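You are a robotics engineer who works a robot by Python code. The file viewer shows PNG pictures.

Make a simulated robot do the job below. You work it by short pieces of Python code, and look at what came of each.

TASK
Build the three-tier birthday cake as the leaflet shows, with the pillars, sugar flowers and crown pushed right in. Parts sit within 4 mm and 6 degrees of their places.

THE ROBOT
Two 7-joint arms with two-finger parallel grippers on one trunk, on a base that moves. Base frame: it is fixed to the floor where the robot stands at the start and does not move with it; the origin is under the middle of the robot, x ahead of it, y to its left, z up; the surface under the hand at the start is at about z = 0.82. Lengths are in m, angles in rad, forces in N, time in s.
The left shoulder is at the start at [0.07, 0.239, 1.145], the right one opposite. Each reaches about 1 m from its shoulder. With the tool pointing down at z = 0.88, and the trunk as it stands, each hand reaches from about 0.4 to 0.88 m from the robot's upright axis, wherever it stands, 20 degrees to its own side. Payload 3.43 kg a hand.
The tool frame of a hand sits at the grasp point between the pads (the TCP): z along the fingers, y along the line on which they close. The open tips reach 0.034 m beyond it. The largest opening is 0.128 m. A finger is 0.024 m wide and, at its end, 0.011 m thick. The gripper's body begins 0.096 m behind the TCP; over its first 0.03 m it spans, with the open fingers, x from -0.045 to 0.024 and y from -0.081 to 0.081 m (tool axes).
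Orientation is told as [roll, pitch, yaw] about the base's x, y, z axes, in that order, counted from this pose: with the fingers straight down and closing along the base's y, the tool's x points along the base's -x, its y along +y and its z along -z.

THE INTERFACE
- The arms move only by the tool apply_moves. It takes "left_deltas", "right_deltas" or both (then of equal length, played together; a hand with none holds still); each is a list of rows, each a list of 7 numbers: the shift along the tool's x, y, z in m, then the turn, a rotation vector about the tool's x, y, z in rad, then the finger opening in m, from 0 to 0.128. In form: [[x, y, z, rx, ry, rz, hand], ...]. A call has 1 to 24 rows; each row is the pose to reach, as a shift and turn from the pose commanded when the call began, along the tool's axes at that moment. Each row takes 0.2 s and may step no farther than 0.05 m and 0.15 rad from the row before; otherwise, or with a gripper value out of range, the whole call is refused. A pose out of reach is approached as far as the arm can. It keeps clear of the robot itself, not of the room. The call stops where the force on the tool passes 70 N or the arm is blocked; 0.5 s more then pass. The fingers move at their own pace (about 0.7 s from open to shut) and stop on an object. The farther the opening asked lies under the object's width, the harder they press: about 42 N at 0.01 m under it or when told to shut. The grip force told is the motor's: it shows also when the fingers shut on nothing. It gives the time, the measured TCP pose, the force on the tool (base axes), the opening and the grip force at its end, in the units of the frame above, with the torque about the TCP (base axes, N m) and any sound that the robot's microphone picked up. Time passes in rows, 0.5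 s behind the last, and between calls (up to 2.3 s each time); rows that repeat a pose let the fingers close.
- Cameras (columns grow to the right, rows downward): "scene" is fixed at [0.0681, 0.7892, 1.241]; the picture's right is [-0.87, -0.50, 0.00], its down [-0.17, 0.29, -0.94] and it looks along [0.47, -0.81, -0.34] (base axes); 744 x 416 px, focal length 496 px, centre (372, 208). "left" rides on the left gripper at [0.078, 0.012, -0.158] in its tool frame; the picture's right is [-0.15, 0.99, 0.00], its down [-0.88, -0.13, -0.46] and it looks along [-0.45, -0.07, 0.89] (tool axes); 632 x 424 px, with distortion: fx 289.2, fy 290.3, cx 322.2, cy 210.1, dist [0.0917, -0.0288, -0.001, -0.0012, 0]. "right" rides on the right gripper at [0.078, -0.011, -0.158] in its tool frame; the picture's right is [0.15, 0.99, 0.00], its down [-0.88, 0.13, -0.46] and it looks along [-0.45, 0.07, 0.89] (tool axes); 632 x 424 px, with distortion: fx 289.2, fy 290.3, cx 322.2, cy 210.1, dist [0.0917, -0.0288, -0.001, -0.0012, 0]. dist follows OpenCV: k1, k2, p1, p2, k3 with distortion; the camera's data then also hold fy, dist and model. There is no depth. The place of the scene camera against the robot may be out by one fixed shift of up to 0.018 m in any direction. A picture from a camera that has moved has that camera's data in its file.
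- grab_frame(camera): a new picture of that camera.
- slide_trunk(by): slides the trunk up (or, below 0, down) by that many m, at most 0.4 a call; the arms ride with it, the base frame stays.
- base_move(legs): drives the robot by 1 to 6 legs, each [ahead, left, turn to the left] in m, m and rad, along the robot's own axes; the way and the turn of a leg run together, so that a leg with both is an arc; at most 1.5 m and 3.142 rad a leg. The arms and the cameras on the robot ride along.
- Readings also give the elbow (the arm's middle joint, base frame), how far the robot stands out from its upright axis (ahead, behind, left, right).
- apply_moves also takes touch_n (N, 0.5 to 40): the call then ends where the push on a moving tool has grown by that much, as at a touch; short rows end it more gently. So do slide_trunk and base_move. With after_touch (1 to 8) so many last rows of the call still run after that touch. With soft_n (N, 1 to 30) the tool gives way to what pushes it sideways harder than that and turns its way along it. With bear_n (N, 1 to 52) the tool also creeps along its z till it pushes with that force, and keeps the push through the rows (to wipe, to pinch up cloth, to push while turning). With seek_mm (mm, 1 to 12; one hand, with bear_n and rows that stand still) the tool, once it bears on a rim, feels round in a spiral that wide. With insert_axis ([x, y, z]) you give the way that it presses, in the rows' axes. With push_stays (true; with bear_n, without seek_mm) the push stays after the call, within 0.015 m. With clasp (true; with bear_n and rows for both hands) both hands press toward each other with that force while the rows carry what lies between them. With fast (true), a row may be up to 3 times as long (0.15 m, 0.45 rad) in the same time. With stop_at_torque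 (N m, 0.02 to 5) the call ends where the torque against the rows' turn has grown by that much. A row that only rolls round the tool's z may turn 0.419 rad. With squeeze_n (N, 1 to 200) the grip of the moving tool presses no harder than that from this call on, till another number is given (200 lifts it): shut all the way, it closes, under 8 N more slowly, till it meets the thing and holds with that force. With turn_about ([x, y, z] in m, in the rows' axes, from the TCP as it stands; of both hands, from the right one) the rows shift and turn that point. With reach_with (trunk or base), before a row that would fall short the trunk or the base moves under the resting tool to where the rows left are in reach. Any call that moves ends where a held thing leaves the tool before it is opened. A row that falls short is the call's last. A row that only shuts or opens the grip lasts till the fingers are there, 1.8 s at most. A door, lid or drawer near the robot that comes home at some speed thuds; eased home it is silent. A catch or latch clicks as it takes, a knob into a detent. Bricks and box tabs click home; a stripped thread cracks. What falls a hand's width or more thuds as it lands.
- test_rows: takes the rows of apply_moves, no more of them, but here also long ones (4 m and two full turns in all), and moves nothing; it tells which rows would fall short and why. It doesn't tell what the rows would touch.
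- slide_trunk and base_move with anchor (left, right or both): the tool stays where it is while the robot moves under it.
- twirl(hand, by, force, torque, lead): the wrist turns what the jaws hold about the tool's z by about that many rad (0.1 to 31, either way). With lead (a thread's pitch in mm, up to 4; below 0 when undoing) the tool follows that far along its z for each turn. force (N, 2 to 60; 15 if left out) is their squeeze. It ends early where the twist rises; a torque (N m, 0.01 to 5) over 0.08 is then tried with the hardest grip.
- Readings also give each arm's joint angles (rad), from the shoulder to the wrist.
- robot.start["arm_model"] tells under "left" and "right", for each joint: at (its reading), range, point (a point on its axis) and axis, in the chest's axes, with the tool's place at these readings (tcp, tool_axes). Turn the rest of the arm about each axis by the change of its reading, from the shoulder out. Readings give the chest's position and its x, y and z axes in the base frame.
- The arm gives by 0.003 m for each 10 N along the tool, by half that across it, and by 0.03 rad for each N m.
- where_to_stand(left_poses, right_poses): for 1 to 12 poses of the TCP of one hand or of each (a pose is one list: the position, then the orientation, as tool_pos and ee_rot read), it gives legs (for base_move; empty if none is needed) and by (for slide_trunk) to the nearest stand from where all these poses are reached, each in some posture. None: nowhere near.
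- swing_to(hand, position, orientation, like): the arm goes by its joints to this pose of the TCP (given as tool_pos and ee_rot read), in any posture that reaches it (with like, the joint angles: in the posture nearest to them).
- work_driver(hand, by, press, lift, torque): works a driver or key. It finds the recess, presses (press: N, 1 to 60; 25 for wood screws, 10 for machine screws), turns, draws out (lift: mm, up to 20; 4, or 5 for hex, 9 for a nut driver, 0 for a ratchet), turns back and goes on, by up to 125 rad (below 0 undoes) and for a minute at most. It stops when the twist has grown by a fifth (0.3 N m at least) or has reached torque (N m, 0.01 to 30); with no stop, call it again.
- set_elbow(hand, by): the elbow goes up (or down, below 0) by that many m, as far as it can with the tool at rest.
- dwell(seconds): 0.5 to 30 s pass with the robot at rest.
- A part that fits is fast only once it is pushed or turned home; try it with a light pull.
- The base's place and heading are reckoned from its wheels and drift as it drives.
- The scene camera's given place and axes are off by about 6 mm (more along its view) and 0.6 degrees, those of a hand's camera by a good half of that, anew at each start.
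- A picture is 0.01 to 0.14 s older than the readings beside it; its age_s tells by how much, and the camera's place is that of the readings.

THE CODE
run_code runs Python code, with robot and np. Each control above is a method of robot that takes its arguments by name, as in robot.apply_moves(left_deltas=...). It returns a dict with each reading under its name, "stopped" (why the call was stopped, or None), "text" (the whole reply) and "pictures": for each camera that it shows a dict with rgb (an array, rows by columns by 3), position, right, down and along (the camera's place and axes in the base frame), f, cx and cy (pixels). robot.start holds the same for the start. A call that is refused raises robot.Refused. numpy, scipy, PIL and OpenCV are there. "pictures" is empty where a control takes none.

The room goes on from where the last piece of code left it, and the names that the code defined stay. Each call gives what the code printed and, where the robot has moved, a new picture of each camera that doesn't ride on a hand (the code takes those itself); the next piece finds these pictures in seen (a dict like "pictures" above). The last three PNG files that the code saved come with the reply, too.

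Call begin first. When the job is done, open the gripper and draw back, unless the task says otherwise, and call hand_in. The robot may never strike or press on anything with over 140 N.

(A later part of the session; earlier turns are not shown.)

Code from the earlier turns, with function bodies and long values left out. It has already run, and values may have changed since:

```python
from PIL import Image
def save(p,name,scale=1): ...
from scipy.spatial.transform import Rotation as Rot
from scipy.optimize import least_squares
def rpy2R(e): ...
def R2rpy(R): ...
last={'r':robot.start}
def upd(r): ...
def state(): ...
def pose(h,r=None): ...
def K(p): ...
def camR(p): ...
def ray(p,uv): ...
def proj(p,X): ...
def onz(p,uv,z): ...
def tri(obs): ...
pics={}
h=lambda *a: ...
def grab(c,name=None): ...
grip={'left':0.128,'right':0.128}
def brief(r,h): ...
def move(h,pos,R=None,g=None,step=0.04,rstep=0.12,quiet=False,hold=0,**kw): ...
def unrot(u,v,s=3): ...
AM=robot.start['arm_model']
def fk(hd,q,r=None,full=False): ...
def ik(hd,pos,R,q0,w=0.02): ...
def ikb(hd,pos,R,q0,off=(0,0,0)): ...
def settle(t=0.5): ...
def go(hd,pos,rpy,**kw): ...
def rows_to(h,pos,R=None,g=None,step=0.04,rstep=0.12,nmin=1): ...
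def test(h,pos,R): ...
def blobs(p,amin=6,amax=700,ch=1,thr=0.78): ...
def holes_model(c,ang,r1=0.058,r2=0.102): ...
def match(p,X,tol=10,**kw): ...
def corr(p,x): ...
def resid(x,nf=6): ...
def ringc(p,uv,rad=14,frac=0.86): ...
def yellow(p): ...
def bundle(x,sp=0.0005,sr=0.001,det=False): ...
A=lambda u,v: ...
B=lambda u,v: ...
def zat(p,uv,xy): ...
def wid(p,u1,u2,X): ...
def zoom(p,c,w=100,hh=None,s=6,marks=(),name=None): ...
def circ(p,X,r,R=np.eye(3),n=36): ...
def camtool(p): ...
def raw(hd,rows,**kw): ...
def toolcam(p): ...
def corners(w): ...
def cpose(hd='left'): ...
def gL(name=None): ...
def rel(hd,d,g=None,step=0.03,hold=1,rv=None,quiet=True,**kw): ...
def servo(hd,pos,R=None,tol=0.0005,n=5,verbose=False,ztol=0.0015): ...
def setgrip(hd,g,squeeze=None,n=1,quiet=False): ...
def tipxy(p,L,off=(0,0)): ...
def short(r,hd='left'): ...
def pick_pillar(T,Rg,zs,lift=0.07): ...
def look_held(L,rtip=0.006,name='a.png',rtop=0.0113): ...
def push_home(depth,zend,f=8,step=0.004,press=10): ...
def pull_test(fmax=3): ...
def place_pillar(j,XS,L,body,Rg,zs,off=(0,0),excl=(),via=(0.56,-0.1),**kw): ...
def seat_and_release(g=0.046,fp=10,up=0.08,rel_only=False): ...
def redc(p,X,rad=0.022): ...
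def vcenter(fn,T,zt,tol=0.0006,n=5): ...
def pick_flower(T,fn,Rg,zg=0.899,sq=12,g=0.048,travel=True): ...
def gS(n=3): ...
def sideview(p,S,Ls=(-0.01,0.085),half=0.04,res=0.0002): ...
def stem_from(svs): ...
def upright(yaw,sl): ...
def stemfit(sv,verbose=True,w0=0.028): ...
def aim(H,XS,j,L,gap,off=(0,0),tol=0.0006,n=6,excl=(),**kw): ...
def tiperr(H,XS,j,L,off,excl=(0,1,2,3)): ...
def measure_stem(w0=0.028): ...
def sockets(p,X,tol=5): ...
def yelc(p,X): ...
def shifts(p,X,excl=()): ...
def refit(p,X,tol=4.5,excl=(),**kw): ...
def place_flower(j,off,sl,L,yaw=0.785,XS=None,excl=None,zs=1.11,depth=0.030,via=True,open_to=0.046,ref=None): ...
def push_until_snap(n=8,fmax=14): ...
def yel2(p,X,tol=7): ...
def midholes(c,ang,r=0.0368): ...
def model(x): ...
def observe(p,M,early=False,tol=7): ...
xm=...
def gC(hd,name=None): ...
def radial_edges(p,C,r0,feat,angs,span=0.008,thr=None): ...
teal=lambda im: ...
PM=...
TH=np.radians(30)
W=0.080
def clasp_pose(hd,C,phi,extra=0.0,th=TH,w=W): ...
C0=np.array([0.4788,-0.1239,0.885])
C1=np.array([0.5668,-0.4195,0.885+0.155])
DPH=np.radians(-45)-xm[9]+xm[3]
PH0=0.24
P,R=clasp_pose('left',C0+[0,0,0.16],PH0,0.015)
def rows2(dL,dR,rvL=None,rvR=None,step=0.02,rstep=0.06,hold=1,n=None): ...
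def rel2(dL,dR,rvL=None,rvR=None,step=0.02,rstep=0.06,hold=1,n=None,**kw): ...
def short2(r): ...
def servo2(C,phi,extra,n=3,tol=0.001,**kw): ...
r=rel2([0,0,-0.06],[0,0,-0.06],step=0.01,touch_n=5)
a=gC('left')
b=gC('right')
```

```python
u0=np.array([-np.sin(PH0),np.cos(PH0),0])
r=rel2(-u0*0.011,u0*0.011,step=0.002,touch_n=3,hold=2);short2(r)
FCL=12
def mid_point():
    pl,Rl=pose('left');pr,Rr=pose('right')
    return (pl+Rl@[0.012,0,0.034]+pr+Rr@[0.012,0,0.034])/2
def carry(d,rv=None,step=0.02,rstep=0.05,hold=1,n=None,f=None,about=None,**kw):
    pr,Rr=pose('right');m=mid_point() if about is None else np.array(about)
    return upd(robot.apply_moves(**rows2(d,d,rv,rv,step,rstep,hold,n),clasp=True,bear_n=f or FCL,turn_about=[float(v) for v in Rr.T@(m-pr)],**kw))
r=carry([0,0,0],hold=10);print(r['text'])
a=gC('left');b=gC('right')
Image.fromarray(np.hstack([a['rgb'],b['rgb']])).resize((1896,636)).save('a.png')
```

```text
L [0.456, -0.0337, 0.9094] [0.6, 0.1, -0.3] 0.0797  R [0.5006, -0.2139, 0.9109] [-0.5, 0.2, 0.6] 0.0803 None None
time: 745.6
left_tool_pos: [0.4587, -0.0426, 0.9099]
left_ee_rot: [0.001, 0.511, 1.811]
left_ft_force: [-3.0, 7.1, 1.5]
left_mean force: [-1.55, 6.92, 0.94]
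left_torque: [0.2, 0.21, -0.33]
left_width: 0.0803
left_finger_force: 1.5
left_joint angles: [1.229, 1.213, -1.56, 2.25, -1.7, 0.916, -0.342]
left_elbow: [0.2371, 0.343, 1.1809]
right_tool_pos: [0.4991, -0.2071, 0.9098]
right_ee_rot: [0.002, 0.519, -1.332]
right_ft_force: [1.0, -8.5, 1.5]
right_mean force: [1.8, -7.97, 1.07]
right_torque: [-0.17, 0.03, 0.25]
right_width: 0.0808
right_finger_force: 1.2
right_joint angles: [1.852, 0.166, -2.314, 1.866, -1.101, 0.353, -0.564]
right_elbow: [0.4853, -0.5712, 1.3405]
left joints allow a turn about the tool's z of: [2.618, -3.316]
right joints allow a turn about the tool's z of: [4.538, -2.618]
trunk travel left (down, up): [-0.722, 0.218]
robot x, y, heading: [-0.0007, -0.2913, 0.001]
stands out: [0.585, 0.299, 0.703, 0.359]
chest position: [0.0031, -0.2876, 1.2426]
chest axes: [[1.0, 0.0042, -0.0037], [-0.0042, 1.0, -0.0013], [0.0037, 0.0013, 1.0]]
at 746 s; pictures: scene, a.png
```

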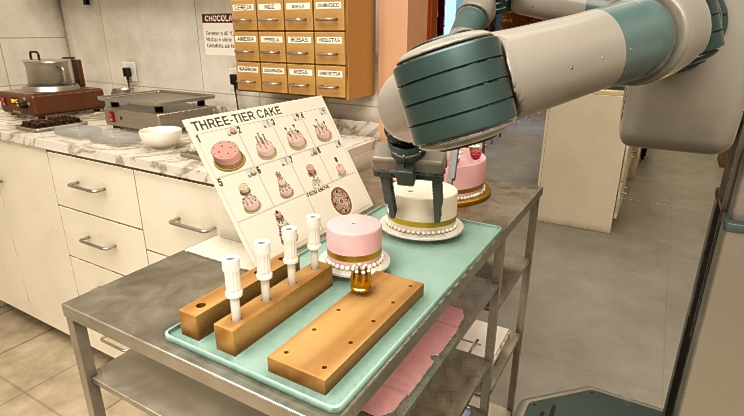

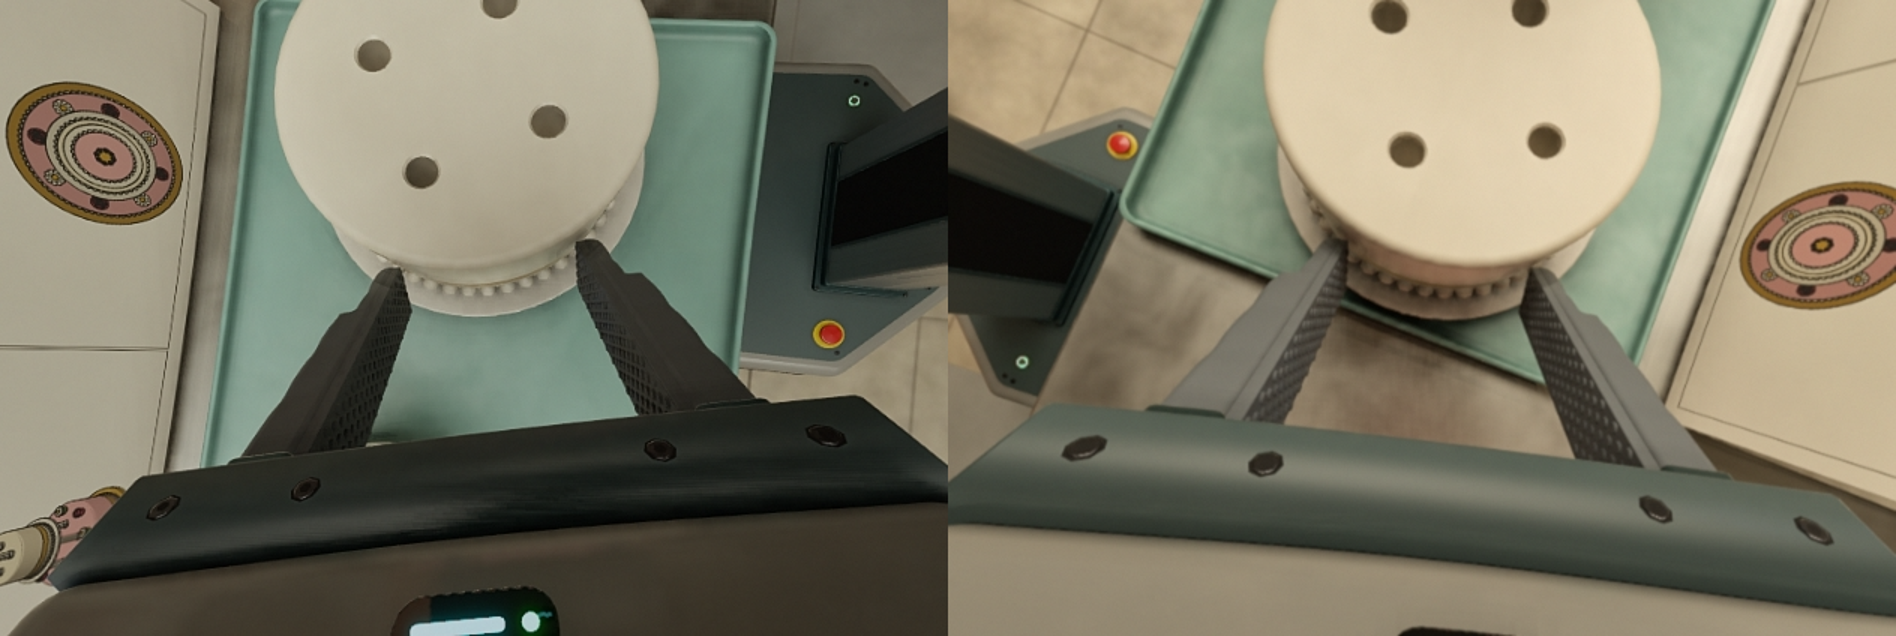

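```python
def holes_in(p,X,tol=25):
    m=match(p,X,tol,amax=900,thr=0.85);return m
def tier_pose(p,X0,tol=25):
    "fit centre and yaw of the 4-hole pattern (level), in this picture's own world frame"
    m=holes_in(p,X0,tol);c0=X0.mean(0);a0=np.arctan2(*(X0[0]-c0)[[1,0]])
    f=lambda x:np.r_[(proj(p,midholes(x[:3],x[3],0.037)[[j for j,u,a in m]])-np.array([u for j,u,a in m])).ravel()/0.2,(x[2]-c0[2])/0.003]
    s=least_squares(f,np.r_[c0,a0],x_scale=0.001);return s.x,len(m),np.sqrt(np.mean(s.fun**2))*0.2
MH=midholes(xm[6:9],xm[9],0.037)
for hd,p in (('left',a),('right',b)):
    x,n,e=tier_pose(p,MH);print(hd,x,n,e,'in tool',p['tR'].T@(np.r_[x[:2],x[2]-0.035]-p['tp']))
r=carry([0,0,0],hold=14,f=14);short2(r);print(r['left_mean force'],r['right_mean force'],r['left_torque'],r['right_torque'])
a=gC('left');b=gC('right')
for hd,p in (('left',a),('right',b)):
    x,n,e=tier_pose(p,MH);print(hd,x,n,e,'in tool',p['tR'].T@(np.r_[x[:2],x[2]-0.035]-p['tp']))
Image.fromarray(np.hstack([zoom(a,(325,160),220,140,4),zoom(b,(325,160),220,140,4)])).save('a.png')
```

```text
left [ 0.4825 -0.1272  0.9139 -0.2857] 3 1.3963723805987887 in tool [ 0.0623 -0.0014  0.0699]
right [ 0.4785 -0.1207  0.9188 -0.3243] 2 0.03294926600385356 in tool [0.0635 0.0002 0.0664]
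  L [0.4595, -0.0481, 0.9097] [-4.4, 12.8, 3.8] 0.0802  R [0.4984, -0.2002, 0.9108] [1.2, -11.2, 2.8] 0.0809 None None
[-2.48, 9.79, 1.25] [2.19, -10.6, 1.48] [0.24, -0.1, 0.06] [-0.24, 0.18, 0.19]
left [ 0.4826 -0.1325  0.9035 -0.2875] 4 3.883747914826641 in tool [ 0.056  -0.0021  0.0789]
right [ 0.4773 -0.1133  0.9048 -0.2942] 4 4.007084956394245 in tool [0.0561 0.0004 0.0792]
at 749 s; pictures: scene, a.png
```

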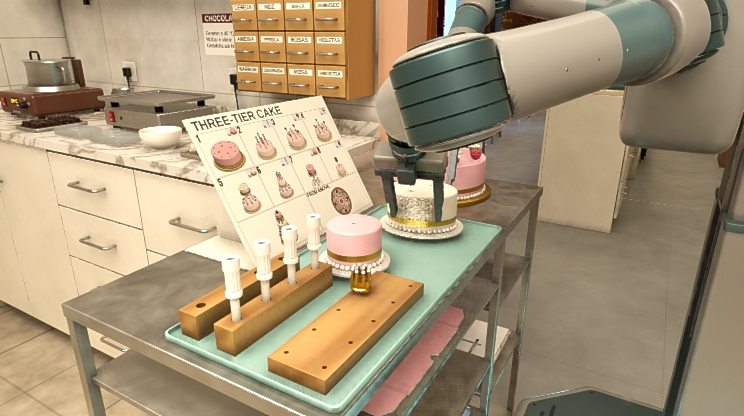

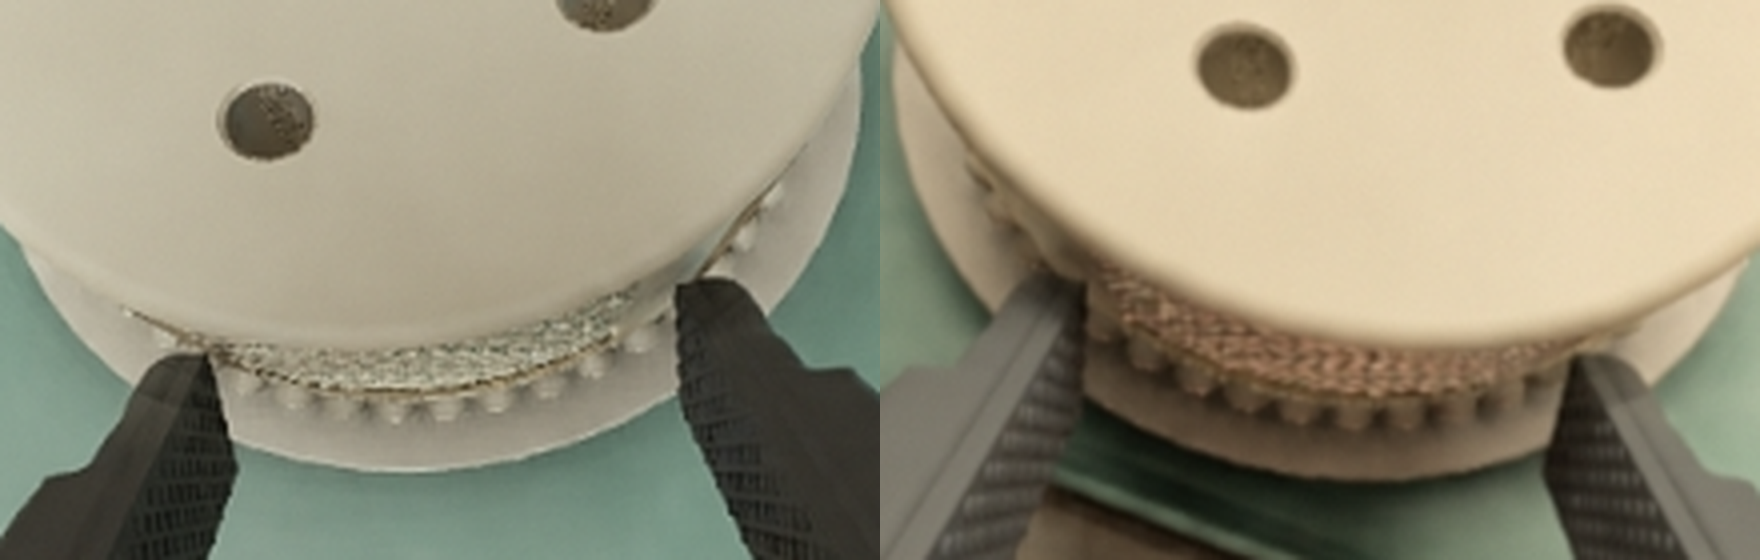

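```python
r=rel2(u0*0.03,-u0*0.03,step=0.01,hold=3);short2(r)
r=settle(2);short2(r)
a=gC('left');b=gC('right')
for hd,p in (('left',a),('right',b)):
    x,n,e=tier_pose(p,MH);print(hd,x,n,e)
Image.fromarray(np.hstack([zoom(a,(325,110),280,220,3),zoom(b,(325,110),280,220,3)])).save('a.png')
r=rel2([0,0,0.14],[0,0,0.14],step=0.03,hold=2);short2(r)
a=gC('left');b=gC('right')
for hd,p in (('left',a),('right',b)):
    x,n,e=tier_pose(p,MH);print(hd,x,n,e)
Image.fromarray(np.hstack([zoom(p,(325,110),220,200,4,[circ(p,xm[6:9],0.075,n=90)]) for p in (a,b)])).save('b.png')
zoom(gS(),(422,210),110,80,10,name='c.png');
```

```text
L [0.4524, -0.0215, 0.9087] [-0.1, 0.1, 0.4] 0.0797  R [0.5045, -0.225, 0.9099] [-0.5, -0.3, -0.1] 0.0805 None None
  L [0.4523, -0.0216, 0.9088] [-0.1, -0.5, 0.1] 0.0797  R [0.5044, -0.2252, 0.9097] [0.6, 1.0, -0.4] 0.0805 None None
left [ 0.4799 -0.129   0.9178 -0.3144] 2 0.06224052883379481
right [ 0.4791 -0.1189  0.9179 -0.3167] 2 0.0584998504343809
  L [0.4542, -0.0223, 1.0504] [0.5, 0.1, -0.3] 0.0797  R [0.503, -0.2247, 1.0498] [0.2, 0.5, -0.6] 0.0805 None None
left [ 0.4805 -0.1302  0.9055 -0.2863] 4 1.0655300890884634
right [ 0.4796 -0.1177  0.9059 -0.2912] 4 1.153042990251602
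at 754 s; pictures: scene, a.png, b.png, c.png
```

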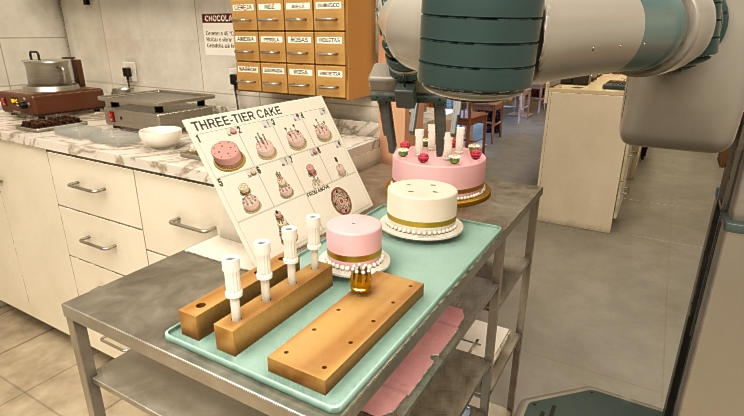

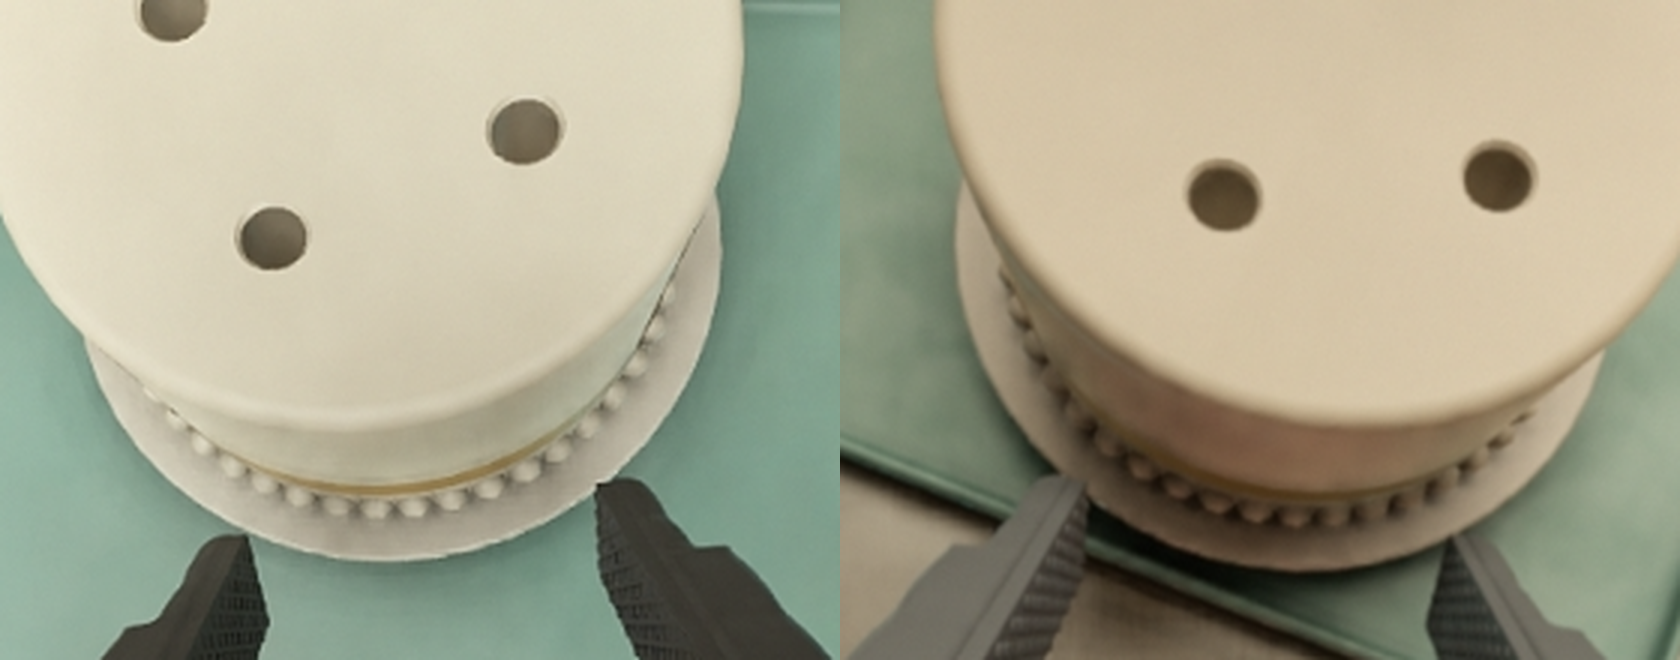

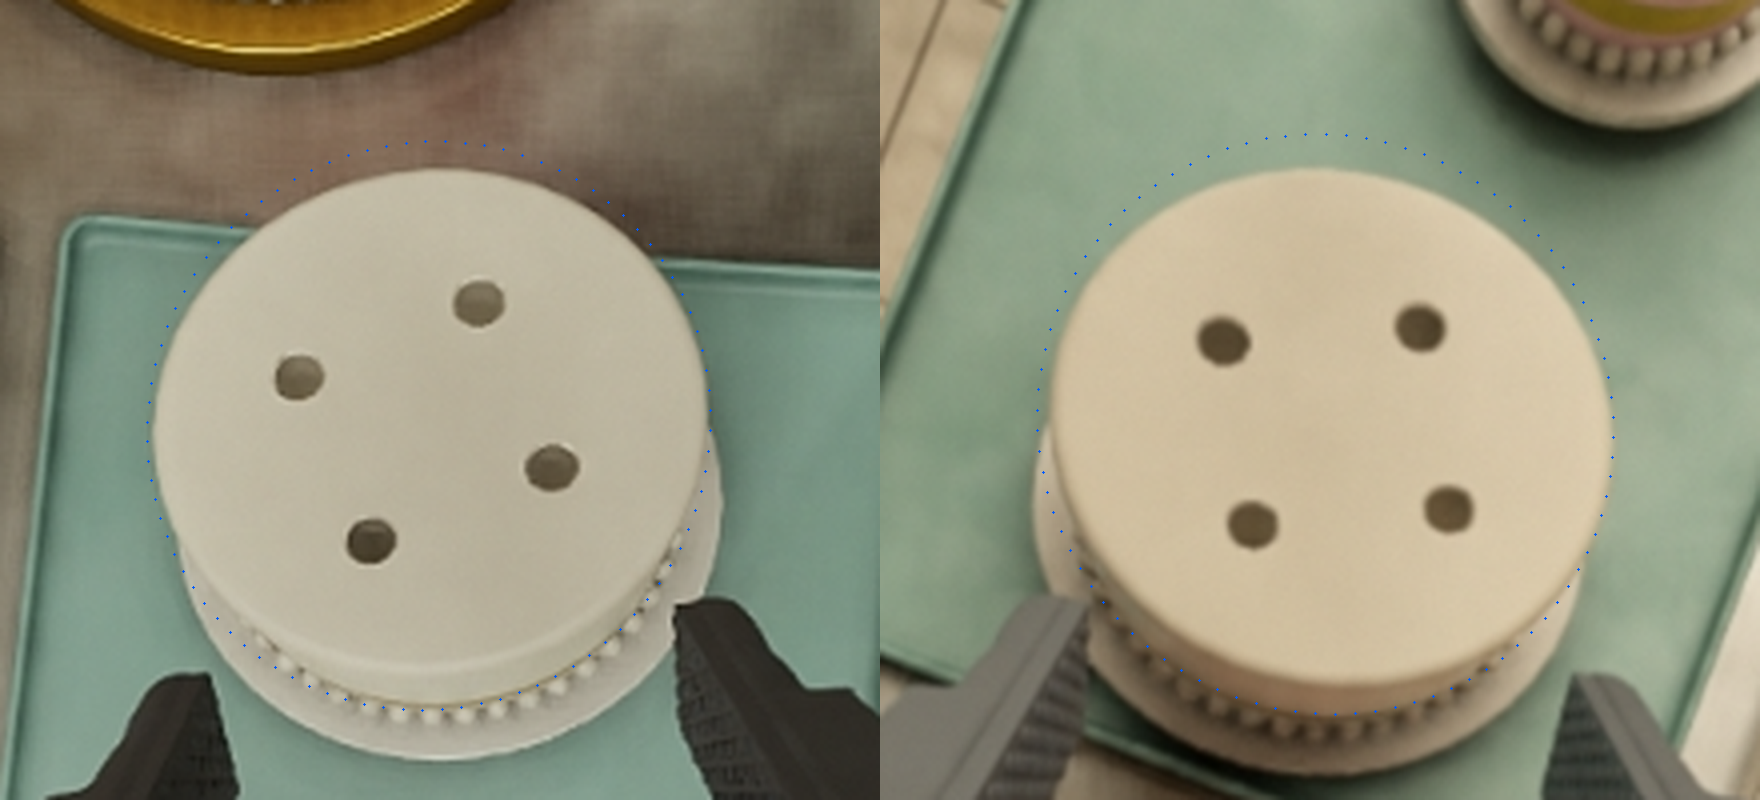

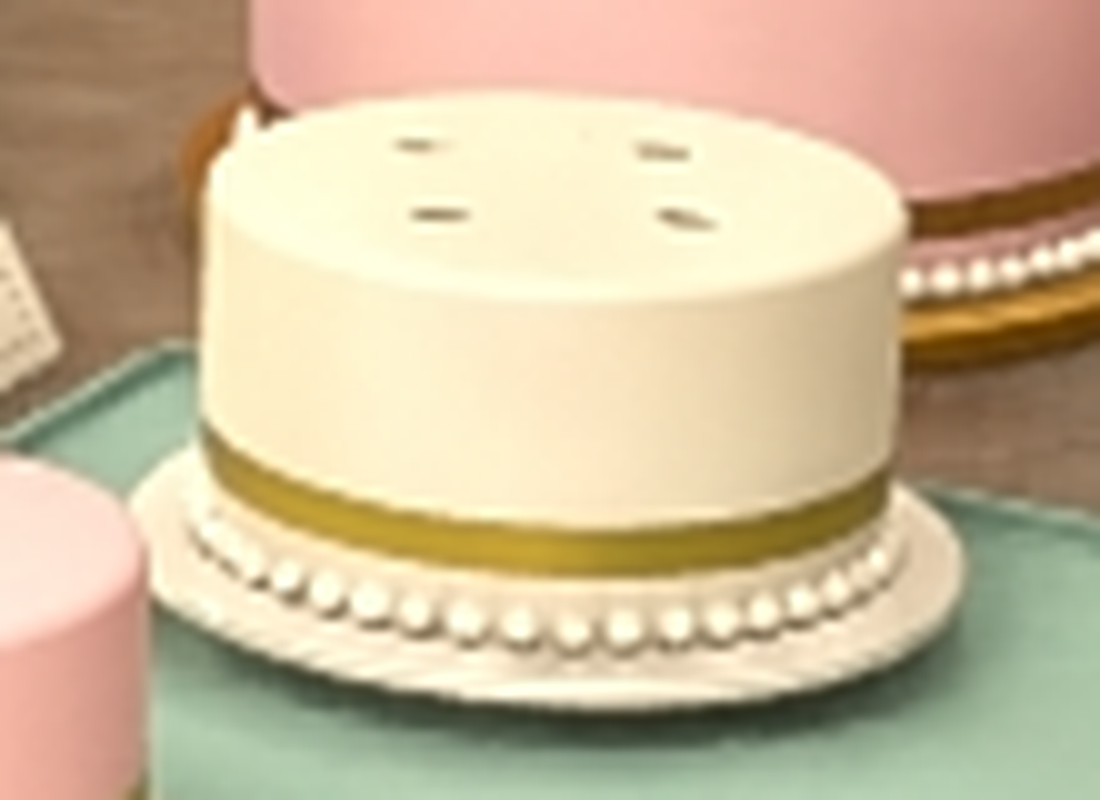

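```python
def mid_shape(verbose=True,z=0.920):
    out=[]
    for hd in ('left','right'):
        p=gC(hd);m=holes_in(p,MH);X=np.array([onz(p,u,z)[0] for j,u,a in m])
        if len(X)==4:
            D=X-X.mean(0);D0=MH-MH.mean(0);Aff=np.linalg.lstsq(D0[:,:2],D[:,:2],rcond=None)[0]
            print(' ',hd,'centre',X.mean(0),'stretch',np.linalg.svd(Aff)[1])
        out.append(p)
    return out
mid_shape()
for t in (5,15,30):
    settle(t);print(t);a,b=mid_shape()
Image.fromarray(np.hstack([zoom(p,(325,110),220,200,4,[circ(p,xm[6:9],0.075,n=90),circ(p,np.r_[PM[:2],0.84],0.092,n=90)]) for p in (a,b)])).save('b.png')
```

```text
left centre [ 0.4788 -0.1249  0.92  ] stretch [0.9944 0.9071]
  right centre [ 0.4803 -0.1232  0.92  ] stretch [0.9972 0.9038]
5
  left centre [ 0.4788 -0.125   0.92  ] stretch [0.9986 0.9071]
  right centre [ 0.4802 -0.1233  0.92  ] stretch [0.995  0.9073]
15
  left centre [ 0.4788 -0.125   0.92  ] stretch [0.9987 0.9074]
  right centre [ 0.4803 -0.1233  0.92  ] stretch [0.995  0.9072]
30
  left centre [ 0.4788 -0.125   0.92  ] stretch [0.9986 0.9073]
  right centre [ 0.4803 -0.1233  0.92  ] stretch [0.9946 0.9069]
at 804 s; pictures: scene, b.png
```

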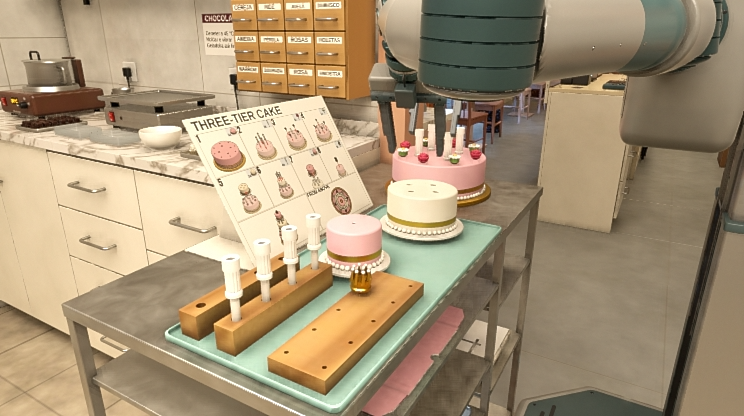

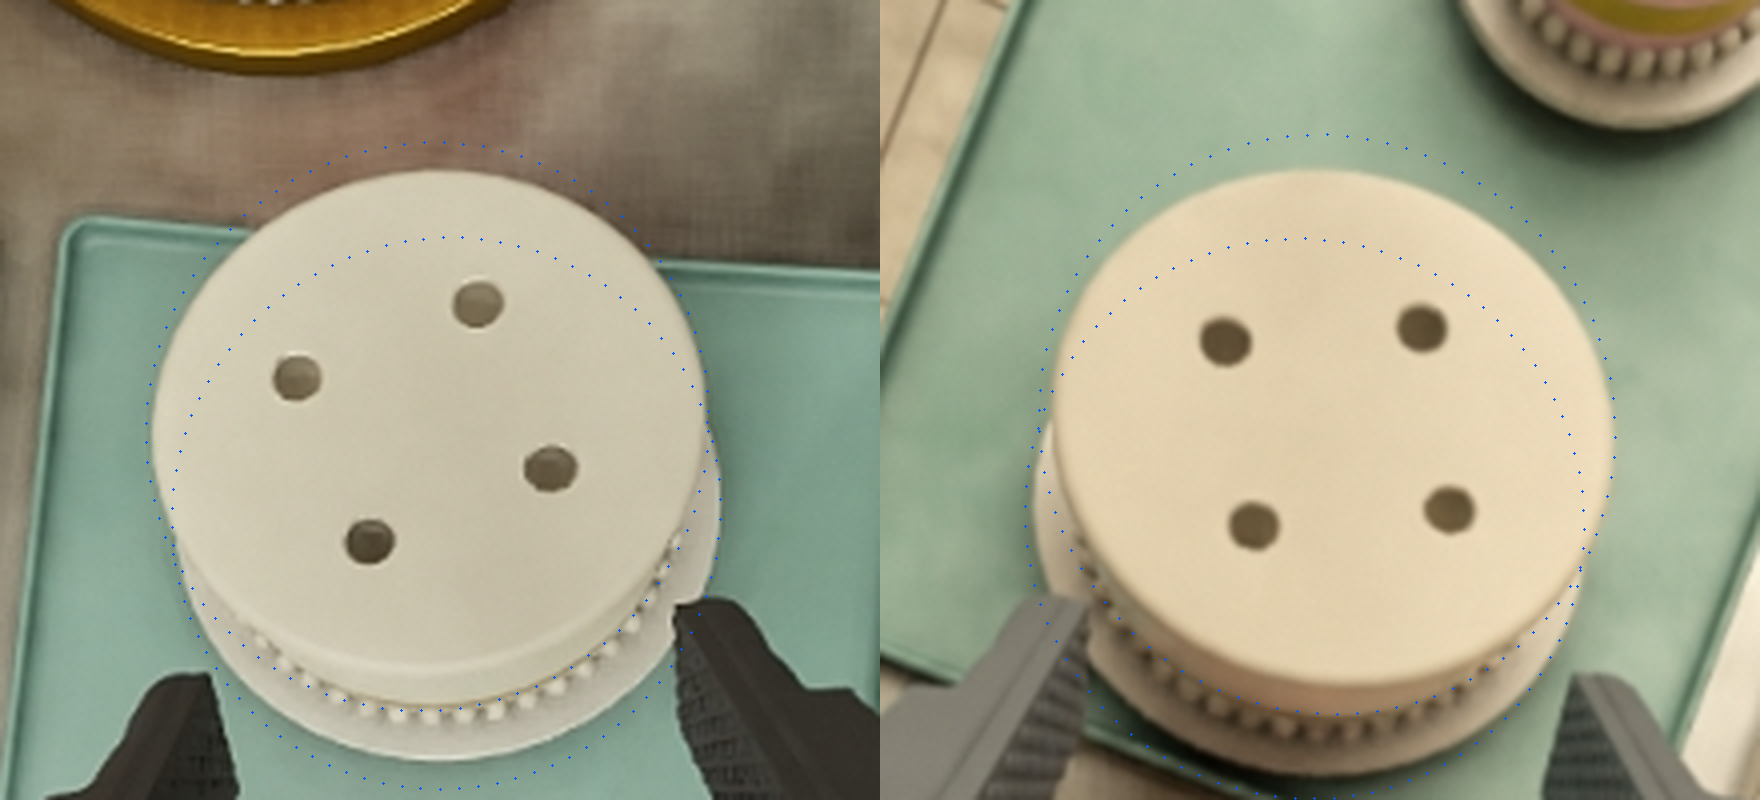

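```python
C0=np.array([0.4795,-0.1241,0.887])
servo2(C0+[0,0,0.05],PH0,0.008,n=1)
r=rel2([0,0,-0.05],[0,0,-0.05],step=0.01,touch_n=4);short2(r)
servo2(C0,PH0,0.005,n=2)
def meanF(t=1.5):
    r=settle(t);return np.array(r.get('left_mean force',r['left_ft_force'])),np.array(r.get('right_mean force',r['right_ft_force'])),r
def gap_now(u):
    pl,Rl=cpose('left');pr,Rr=cpose('right')
    return ((pl+Rl@[0.012,0,0.034])-(pr+Rr@[0.012,0,0.034]))@u
FL0,FR0,r=meanF(3);print('zero',FL0,FR0,gap_now(u0))
for i in range(12):
    rel2(-u0*0.0015,u0*0.0015,n=2,hold=1)
    FL,FR,r=meanF();print('gap %.4f'%gap_now(u0),'FL %.2f FR %.2f'%((FL-FL0)@u0,-(FR-FR0)@u0),r['left_torque'],r['right_torque'])
    if min((FL-FL0)@u0,-(FR-FR0)@u0)>1.5 or max((FL-FL0)@u0,-(FR-FR0)@u0)>3: break
```

```text
err [  3.5258  -4.7693 -90.2841] [ -0.763    4.2599 -88.5351] [-0.0037 -0.0033 -0.0002] [-0.0051  0.0005  0.0007]
  err [-1.155  -0.7354 -0.0072] [ 1.1969 -0.6298  0.8011] [-0.0035 -0.0017 -0.0009] [-0.0039 -0.0015  0.    ]
  L [0.4573, -0.0273, 0.9094] [0.1, 0.3, 0.0] 0.0797  R [0.501, -0.2213, 0.9119] [1.0, -0.2, 0.0] 0.0805 None None
  err [-1.3592 -3.2728  1.1875] [ 0.3825  2.859  -0.0067] [-0.0029 -0.0017 -0.0027] [-0.0035  0.0002  0.0005]
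  err [0.5672 1.0089 1.2905] [ 0.4812 -1.0751 -0.018 ] [-0.003  -0.0019 -0.0028] [-0.0048 -0.0009 -0.0005]
  err [-0.0933 -0.6447 -1.7247] [-1.2175 -0.2546  1.1748] [-0.0046  0.0003 -0.0008] [-0.0053 -0.0009 -0.0002]
zero [-0.02 -0.12  0.25] [ 0.    0.05 -0.14] 0.13775873604900338
gap 0.1356 FL 0.05 FR -0.03 [0.0, 0.01, -0.02] [-0.01, 0.02, -0.01]
gap 0.1330 FL -0.05 FR -0.01 [-0.01, 0.0, 0.01] [-0.01, 0.02, -0.03]
gap 0.1300 FL 0.06 FR 0.07 [-0.02, -0.01, 0.02] [0.02, -0.01, 0.02]
gap 0.1266 FL 0.01 FR 0.07 [0.04, -0.03, 0.0] [-0.03, 0.04, -0.02]
gap 0.1243 FL 0.12 FR 0.08 [0.02, 0.0, -0.01] [0.0, -0.01, -0.01]
gap 0.1207 FL 0.17 FR -0.02 [-0.01, 0.0, 0.04] [0.01, -0.01, -0.05]
gap 0.1199 FL 0.19 FR 0.11 [-0.01, 0.0, 0.0] [0.01, 0.03, 0.01]
gap 0.1155 FL -0.04 FR -0.03 [-0.01, -0.05, -0.01] [0.01, 0.03, 0.01]
gap 0.1144 FL 3.75 FR 2.18 [0.08, 0.03, -0.1] [-0.06, 0.0, 0.04]
at 834 s; pictures: scene
```

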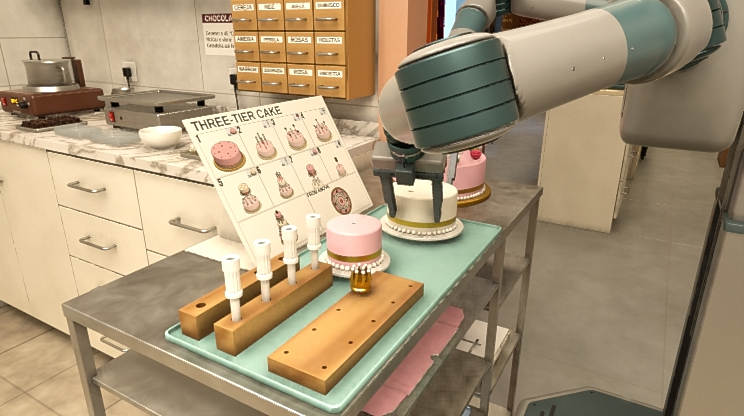

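```python
def holes3d(a,b,X0,tol=25):
    ma={j:u for j,u,_ in holes_in(a,X0,tol)};mb={j:u for j,u,_ in holes_in(b,X0,tol)}
    return ma,mb
def stretch_now(X0,z=None):
    o=[]
    for hd in ('left','right'):
        p=gC(hd);m=holes_in(p,X0);zz=X0[0,2] if z is None else z
        if len(m)>=3:
            X=np.array([onz(p,u,zz)[0] for j,u,a in m]);D0=(MH-MH.mean(0))[[j for j,u,a in m]]
            sol=np.linalg.lstsq(np.c_[D0[:,:2],np.ones(len(m))],X[:,:2],rcond=None)[0];sv=np.linalg.svd(sol[:2])[1]
            print('  ',hd,len(m),'centre',sol[2],'scale',sv,'ratio %.3f'%(sv[1]/sv[0]))
        o.append(p)
    return o
stretch_now(MH)
for i in range(4):
    rel2([0,0,0.002],[0,0,0.002],n=2,hold=1)
    FL,FR,r=meanF();print('gap %.4f'%gap_now(u0),'z %.4f %.4f'%(cpose('left')[0][2],cpose('right')[0][2]),'FL',FL-FL0,'FR',FR-FR0)
a,b=stretch_now(MH)
Image.fromarray(np.hstack([a['rgb'],b['rgb']])).resize((1896,636)).save('a.png')
```

```text
left 3 centre [ 0.48   -0.1239] scale [0.9999 0.9223] ratio 0.922
gap 0.1134 z 0.9144 0.9126 FL [-1.14  4.59 -1.06] FR [ 0.65 -4.05 -0.14]
gap 0.1144 z 0.9158 0.9142 FL [-1.43  4.41 -0.63] FR [ 0.44 -4.45 -0.29]
gap 0.1130 z 0.9186 0.9153 FL [-1.16  3.65 -0.78] FR [ 0.52 -4.26 -0.69]
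gap 0.1146 z 0.9197 0.9182 FL [-2.25  4.54 -0.37] FR [-0.17 -4.81 -0.63]
   left 4 centre [ 0.4806 -0.124 ] scale [0.9995 0.9191] ratio 0.920
   right 4 centre [ 0.4802 -0.123 ] scale [1.0028 0.9199] ratio 0.917
at 843 s; pictures: scene, a.png
```

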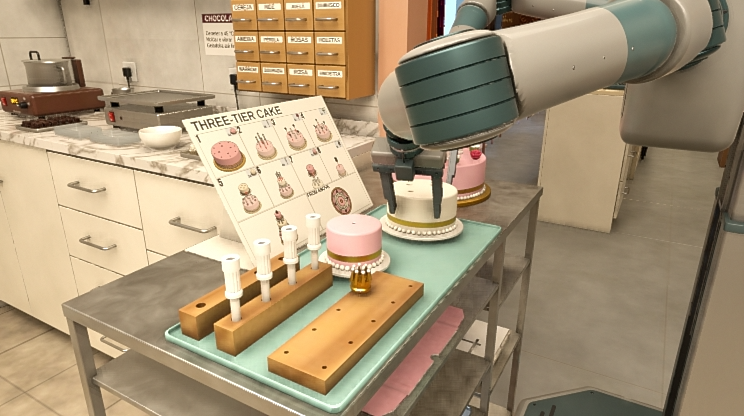

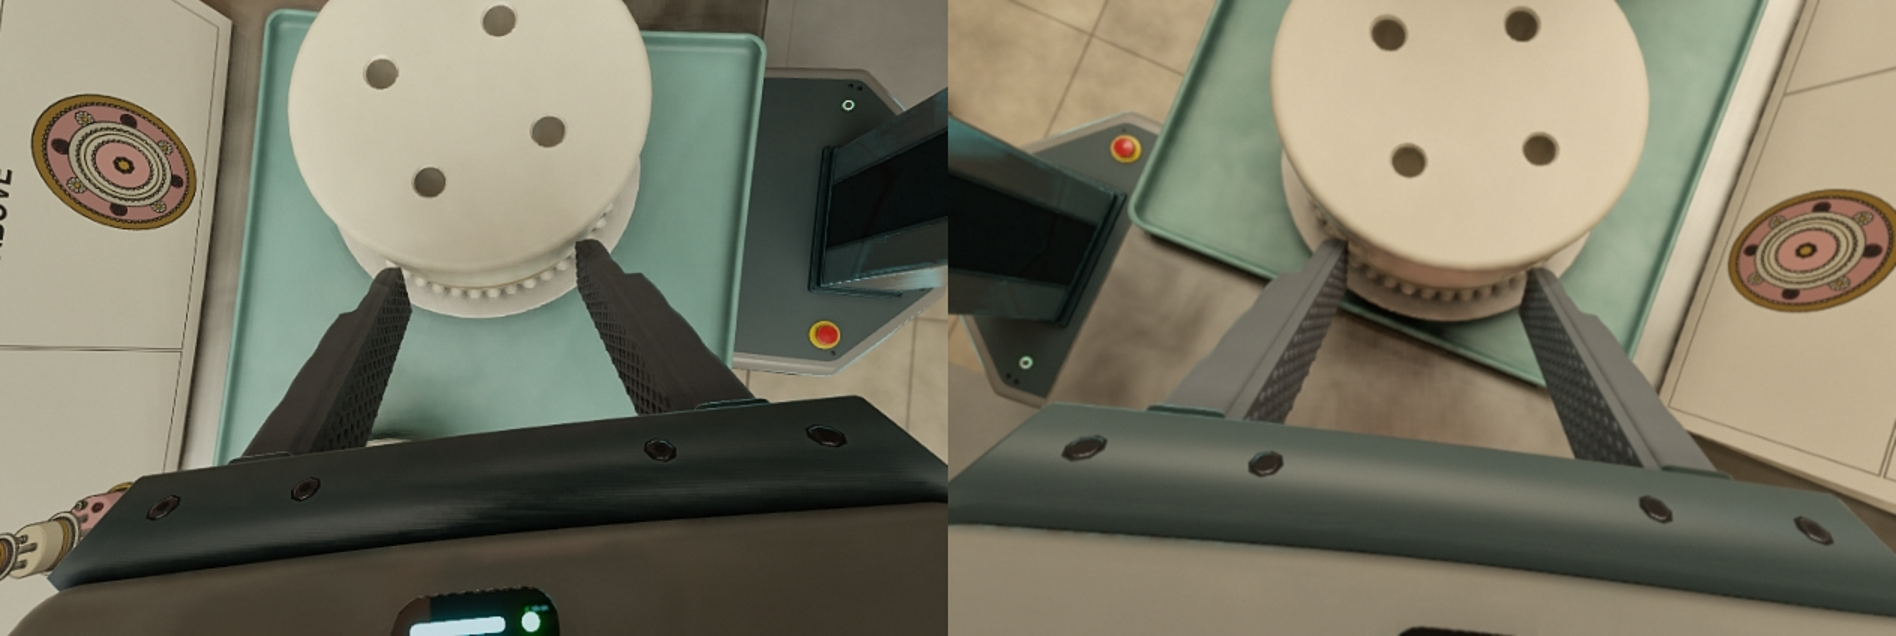

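```python
Snow=gS()
Image.fromarray(np.hstack([zoom(pics['S0'],(422,215),110,70,8),zoom(Snow,(422,215),110,70,8)])).save('a.png')
ma,mb=holes3d(a,b,MH)
for j in ma:
    if j in mb: print(j,tri([(a,ma[j]),(b,mb[j])]))
print(a['position'],b['position'])
```

```text
0 (array([ 0.5154, -0.1324,  0.9207]), [0.1124548492264188, 0.1166852475217178])
1 (array([ 0.4912, -0.0908,  0.9208]), [0.0909195034868628, 0.09581862042458167])
2 (array([ 0.4453, -0.1147,  0.9209]), [0.23159278514586268, 0.24420939979964004])
3 (array([ 0.4695, -0.1564,  0.9209]), [0.2803446970345691, 0.2901048809941843])
[ 0.4495 -0.034   1.0953] [ 0.491  -0.2203  1.0869]
at 843 s; pictures: a.png
```

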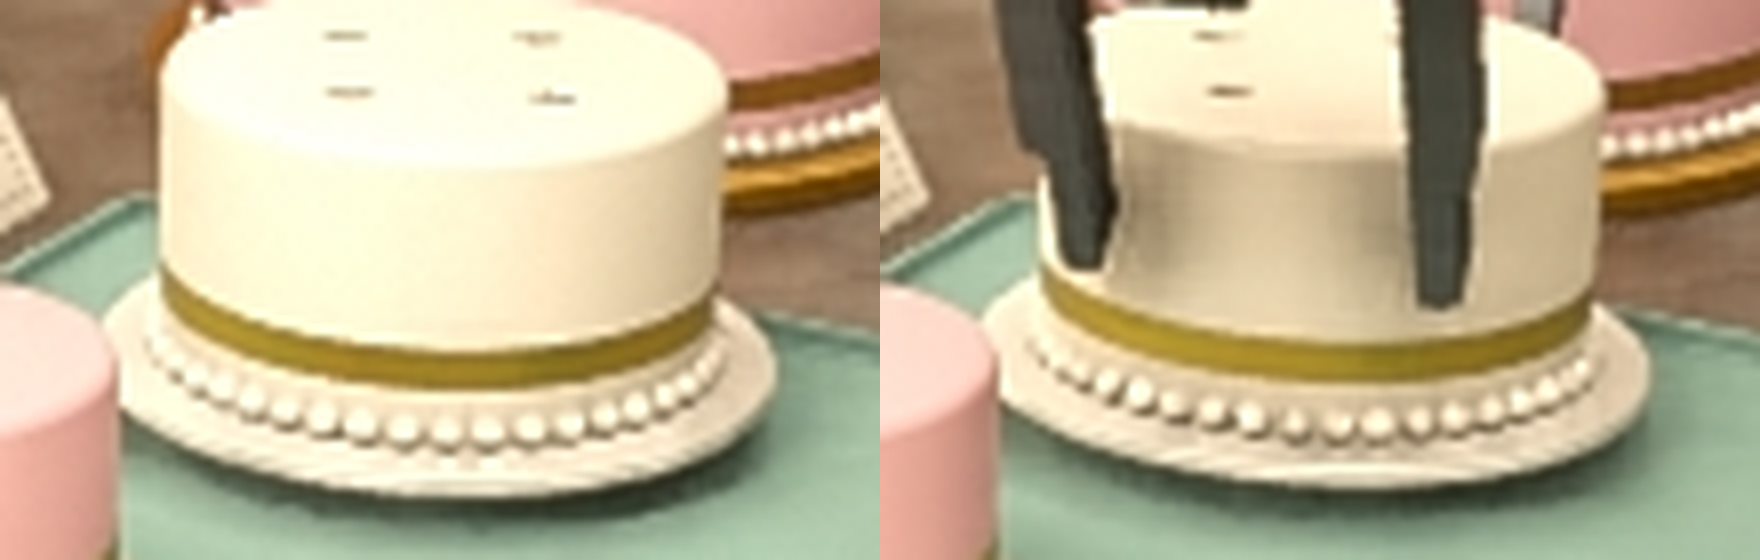

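```python
r=rel2(u0*0.02,-u0*0.02,step=0.01,hold=2);short2(r)
r=rel2([0,0,0.15],[0,0,0.15],step=0.03,hold=2);short2(r)
a,b=stretch_now(MH)
CT=np.array([0.508,0.103,0.911]);Rt=rpy2R([0,0,1.57])
go('left',[0.50,0.06,1.07],Rt,g=0.128,quiet=True)
go('left',CT+[0,0,0.06],Rt,quiet=True,hold=2)
p=gC('left');m=match(p,CT[None],6);d=onz(p,m[0][1],CT[2])[0]-CT;print(d*1000)
print(servo('left',CT+d+[0,0,0.06],Rt,tol=0.0008,n=3))
r=rel('left',[0,0,-0.068],step=0.012,touch_n=4);short(r)
def holec(p,X):
    m=match(p,np.array(X)[None],9);return m[0][1],m[0][2]
p=vcenter(holec,CT,CT[2]-0.008)
zoom(p,proj(p,CT)[0]-[0,30],320,260,4,[circ(p,CT,0.05,n=90)],'a.png');
```

```text
L [0.4545, -0.0222, 0.9195] [-0.4, 0.1, -0.6] 0.0794  R [0.5043, -0.2237, 0.9189] [-0.6, -0.8, -0.6] 0.0803 None None
  L [0.4544, -0.0229, 1.0695] [-0.5, 0.3, 0.1] 0.0794  R [0.5033, -0.2252, 1.0685] [1.2, -0.1, -0.6] 0.0803 None None
   left 4 centre [ 0.4801 -0.1237] scale [1.0005 0.9543] ratio 0.954
   right 4 centre [ 0.4793 -0.1228] scale [0.9986 0.9546] ratio 0.956
[ 0.7635 -1.2298  0.    ]
(array([-0.5506,  0.3594, -0.7581]), array([-0.0026,  0.0014,  0.0023]))
  z 0.9017 F [0.3, 0.1, -0.1] T [0.01, 0.03, 0.01] w 0.1282 None []
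  centre err (tool) [-0.5923 -0.1596 -1.9391] 117.9375
  centre err (tool) [-0.4246 -0.1987  0.9304] 114.5
at 855 s; pictures: scene, a.png
```

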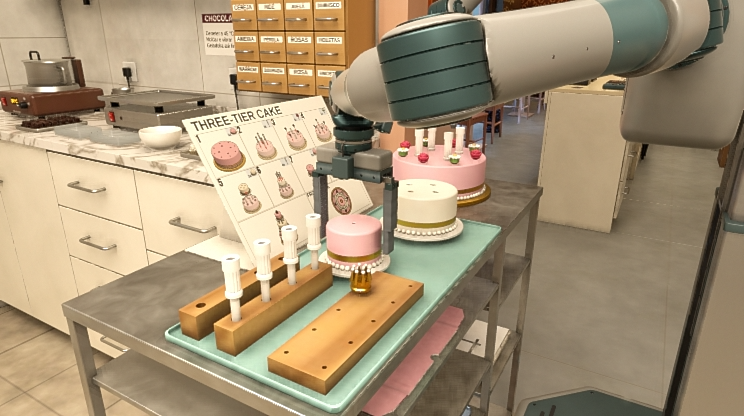

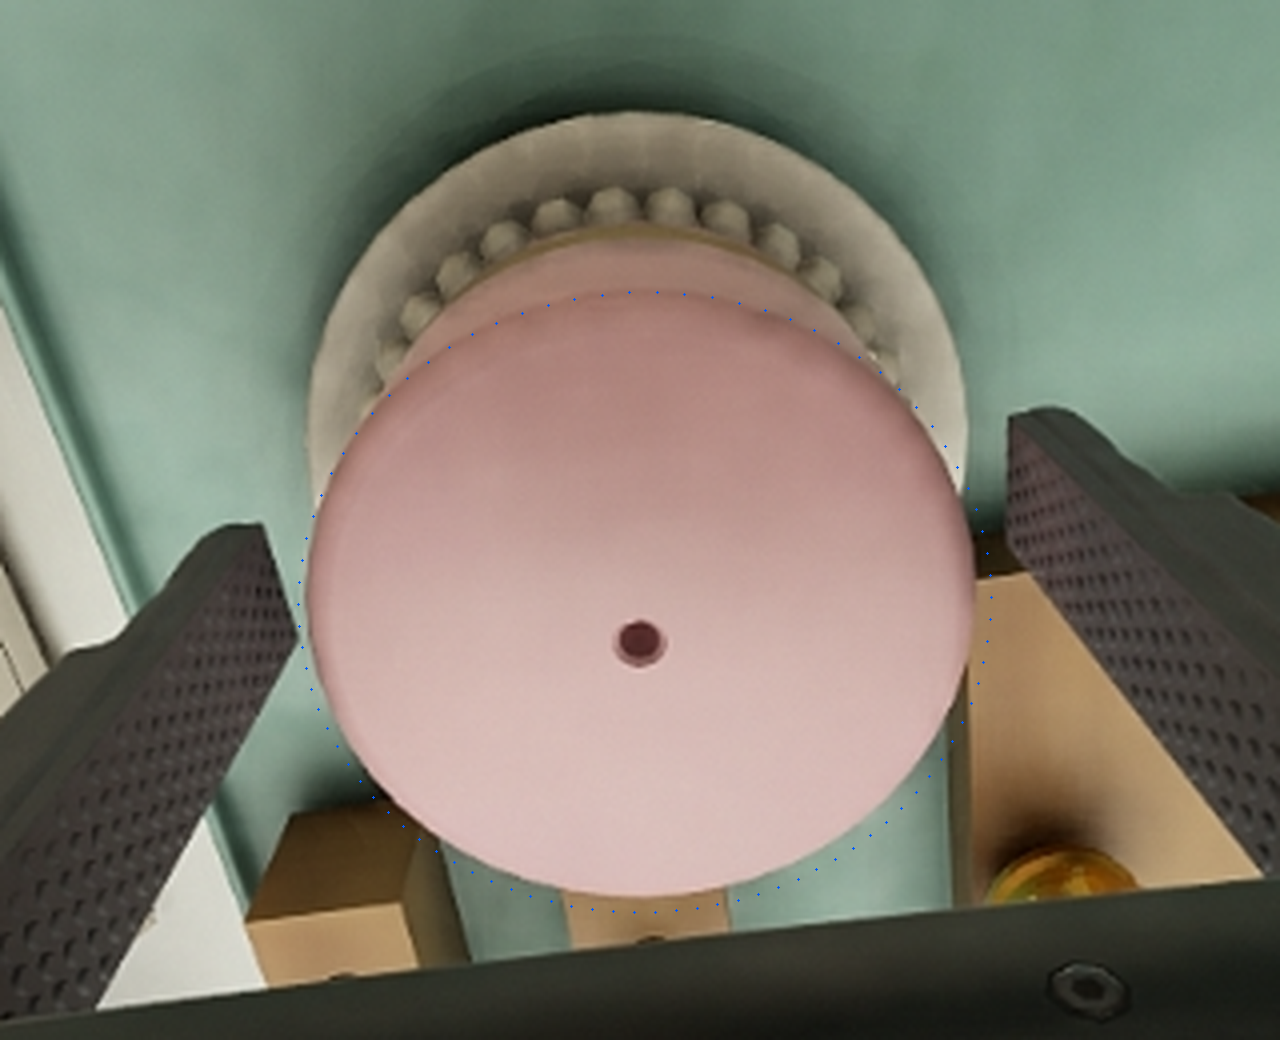

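```python
FL0,_,r=meanF(3)
setgrip('left',0.108,200,n=2)
r=setgrip('left',0.0,2)
for i in range(4):
    r=settle(1.0);print(r['left_width'],r['left_finger_force'],r['left_mean force'])
z0=cpose()[0][2]
for i in range(3):
    rel('left',[0,0,0.002],step=0.001,hold=1);FL,_,r=meanF(2);p=gC('left');u,a_=holec(p,CT)
    print('dz %.4f'%(p['tp'][2]-z0),'w',r['left_width'],r['left_finger_force'],'F',FL-FL0,'hole px',u)
zoom(p,proj(p,CT)[0]-[0,30],320,260,4,[circ(p,CT,0.05,n=90)],'a.png');
```

```text
left t 858.5 pos [0.5084 0.1027 0.904 ] rpy [-0.001 -0.001  1.569] F [0.3, -0.4, 0.7] T [-0.02, 0.03, 0.06] w 0.108 gf 0.1 stop None
left t 859.5 pos [0.5081 0.1023 0.9038] rpy [-0.001  0.001  1.569] F [-1.3, -0.1, 0.7] T [0.03, -0.02, -0.01] w 0.0981 gf 0.8 stop None
0.0947 1.1 [-0.15, -0.38, 1.16]
0.09 2.4 [-0.41, 0.11, 0.97]
0.0899 2.9 [-1.58, 1.65, 0.88]
0.0899 2.5 [-1.85, 1.36, 0.94]
dz 0.0003 w 0.0897 1.5 F [-0.18 -0.6  -1.34] hole px [327.0737 210.5477]
dz 0.0015 w 0.0898 2.2 F [-0.69  0.31 -1.23] hole px [327.1191 209.3457]
dz 0.0043 w 0.0899 2.1 F [ 0.48  0.53 -0.78] hole px [327.189  207.4954]
at 872 s; pictures: scene, a.png
```

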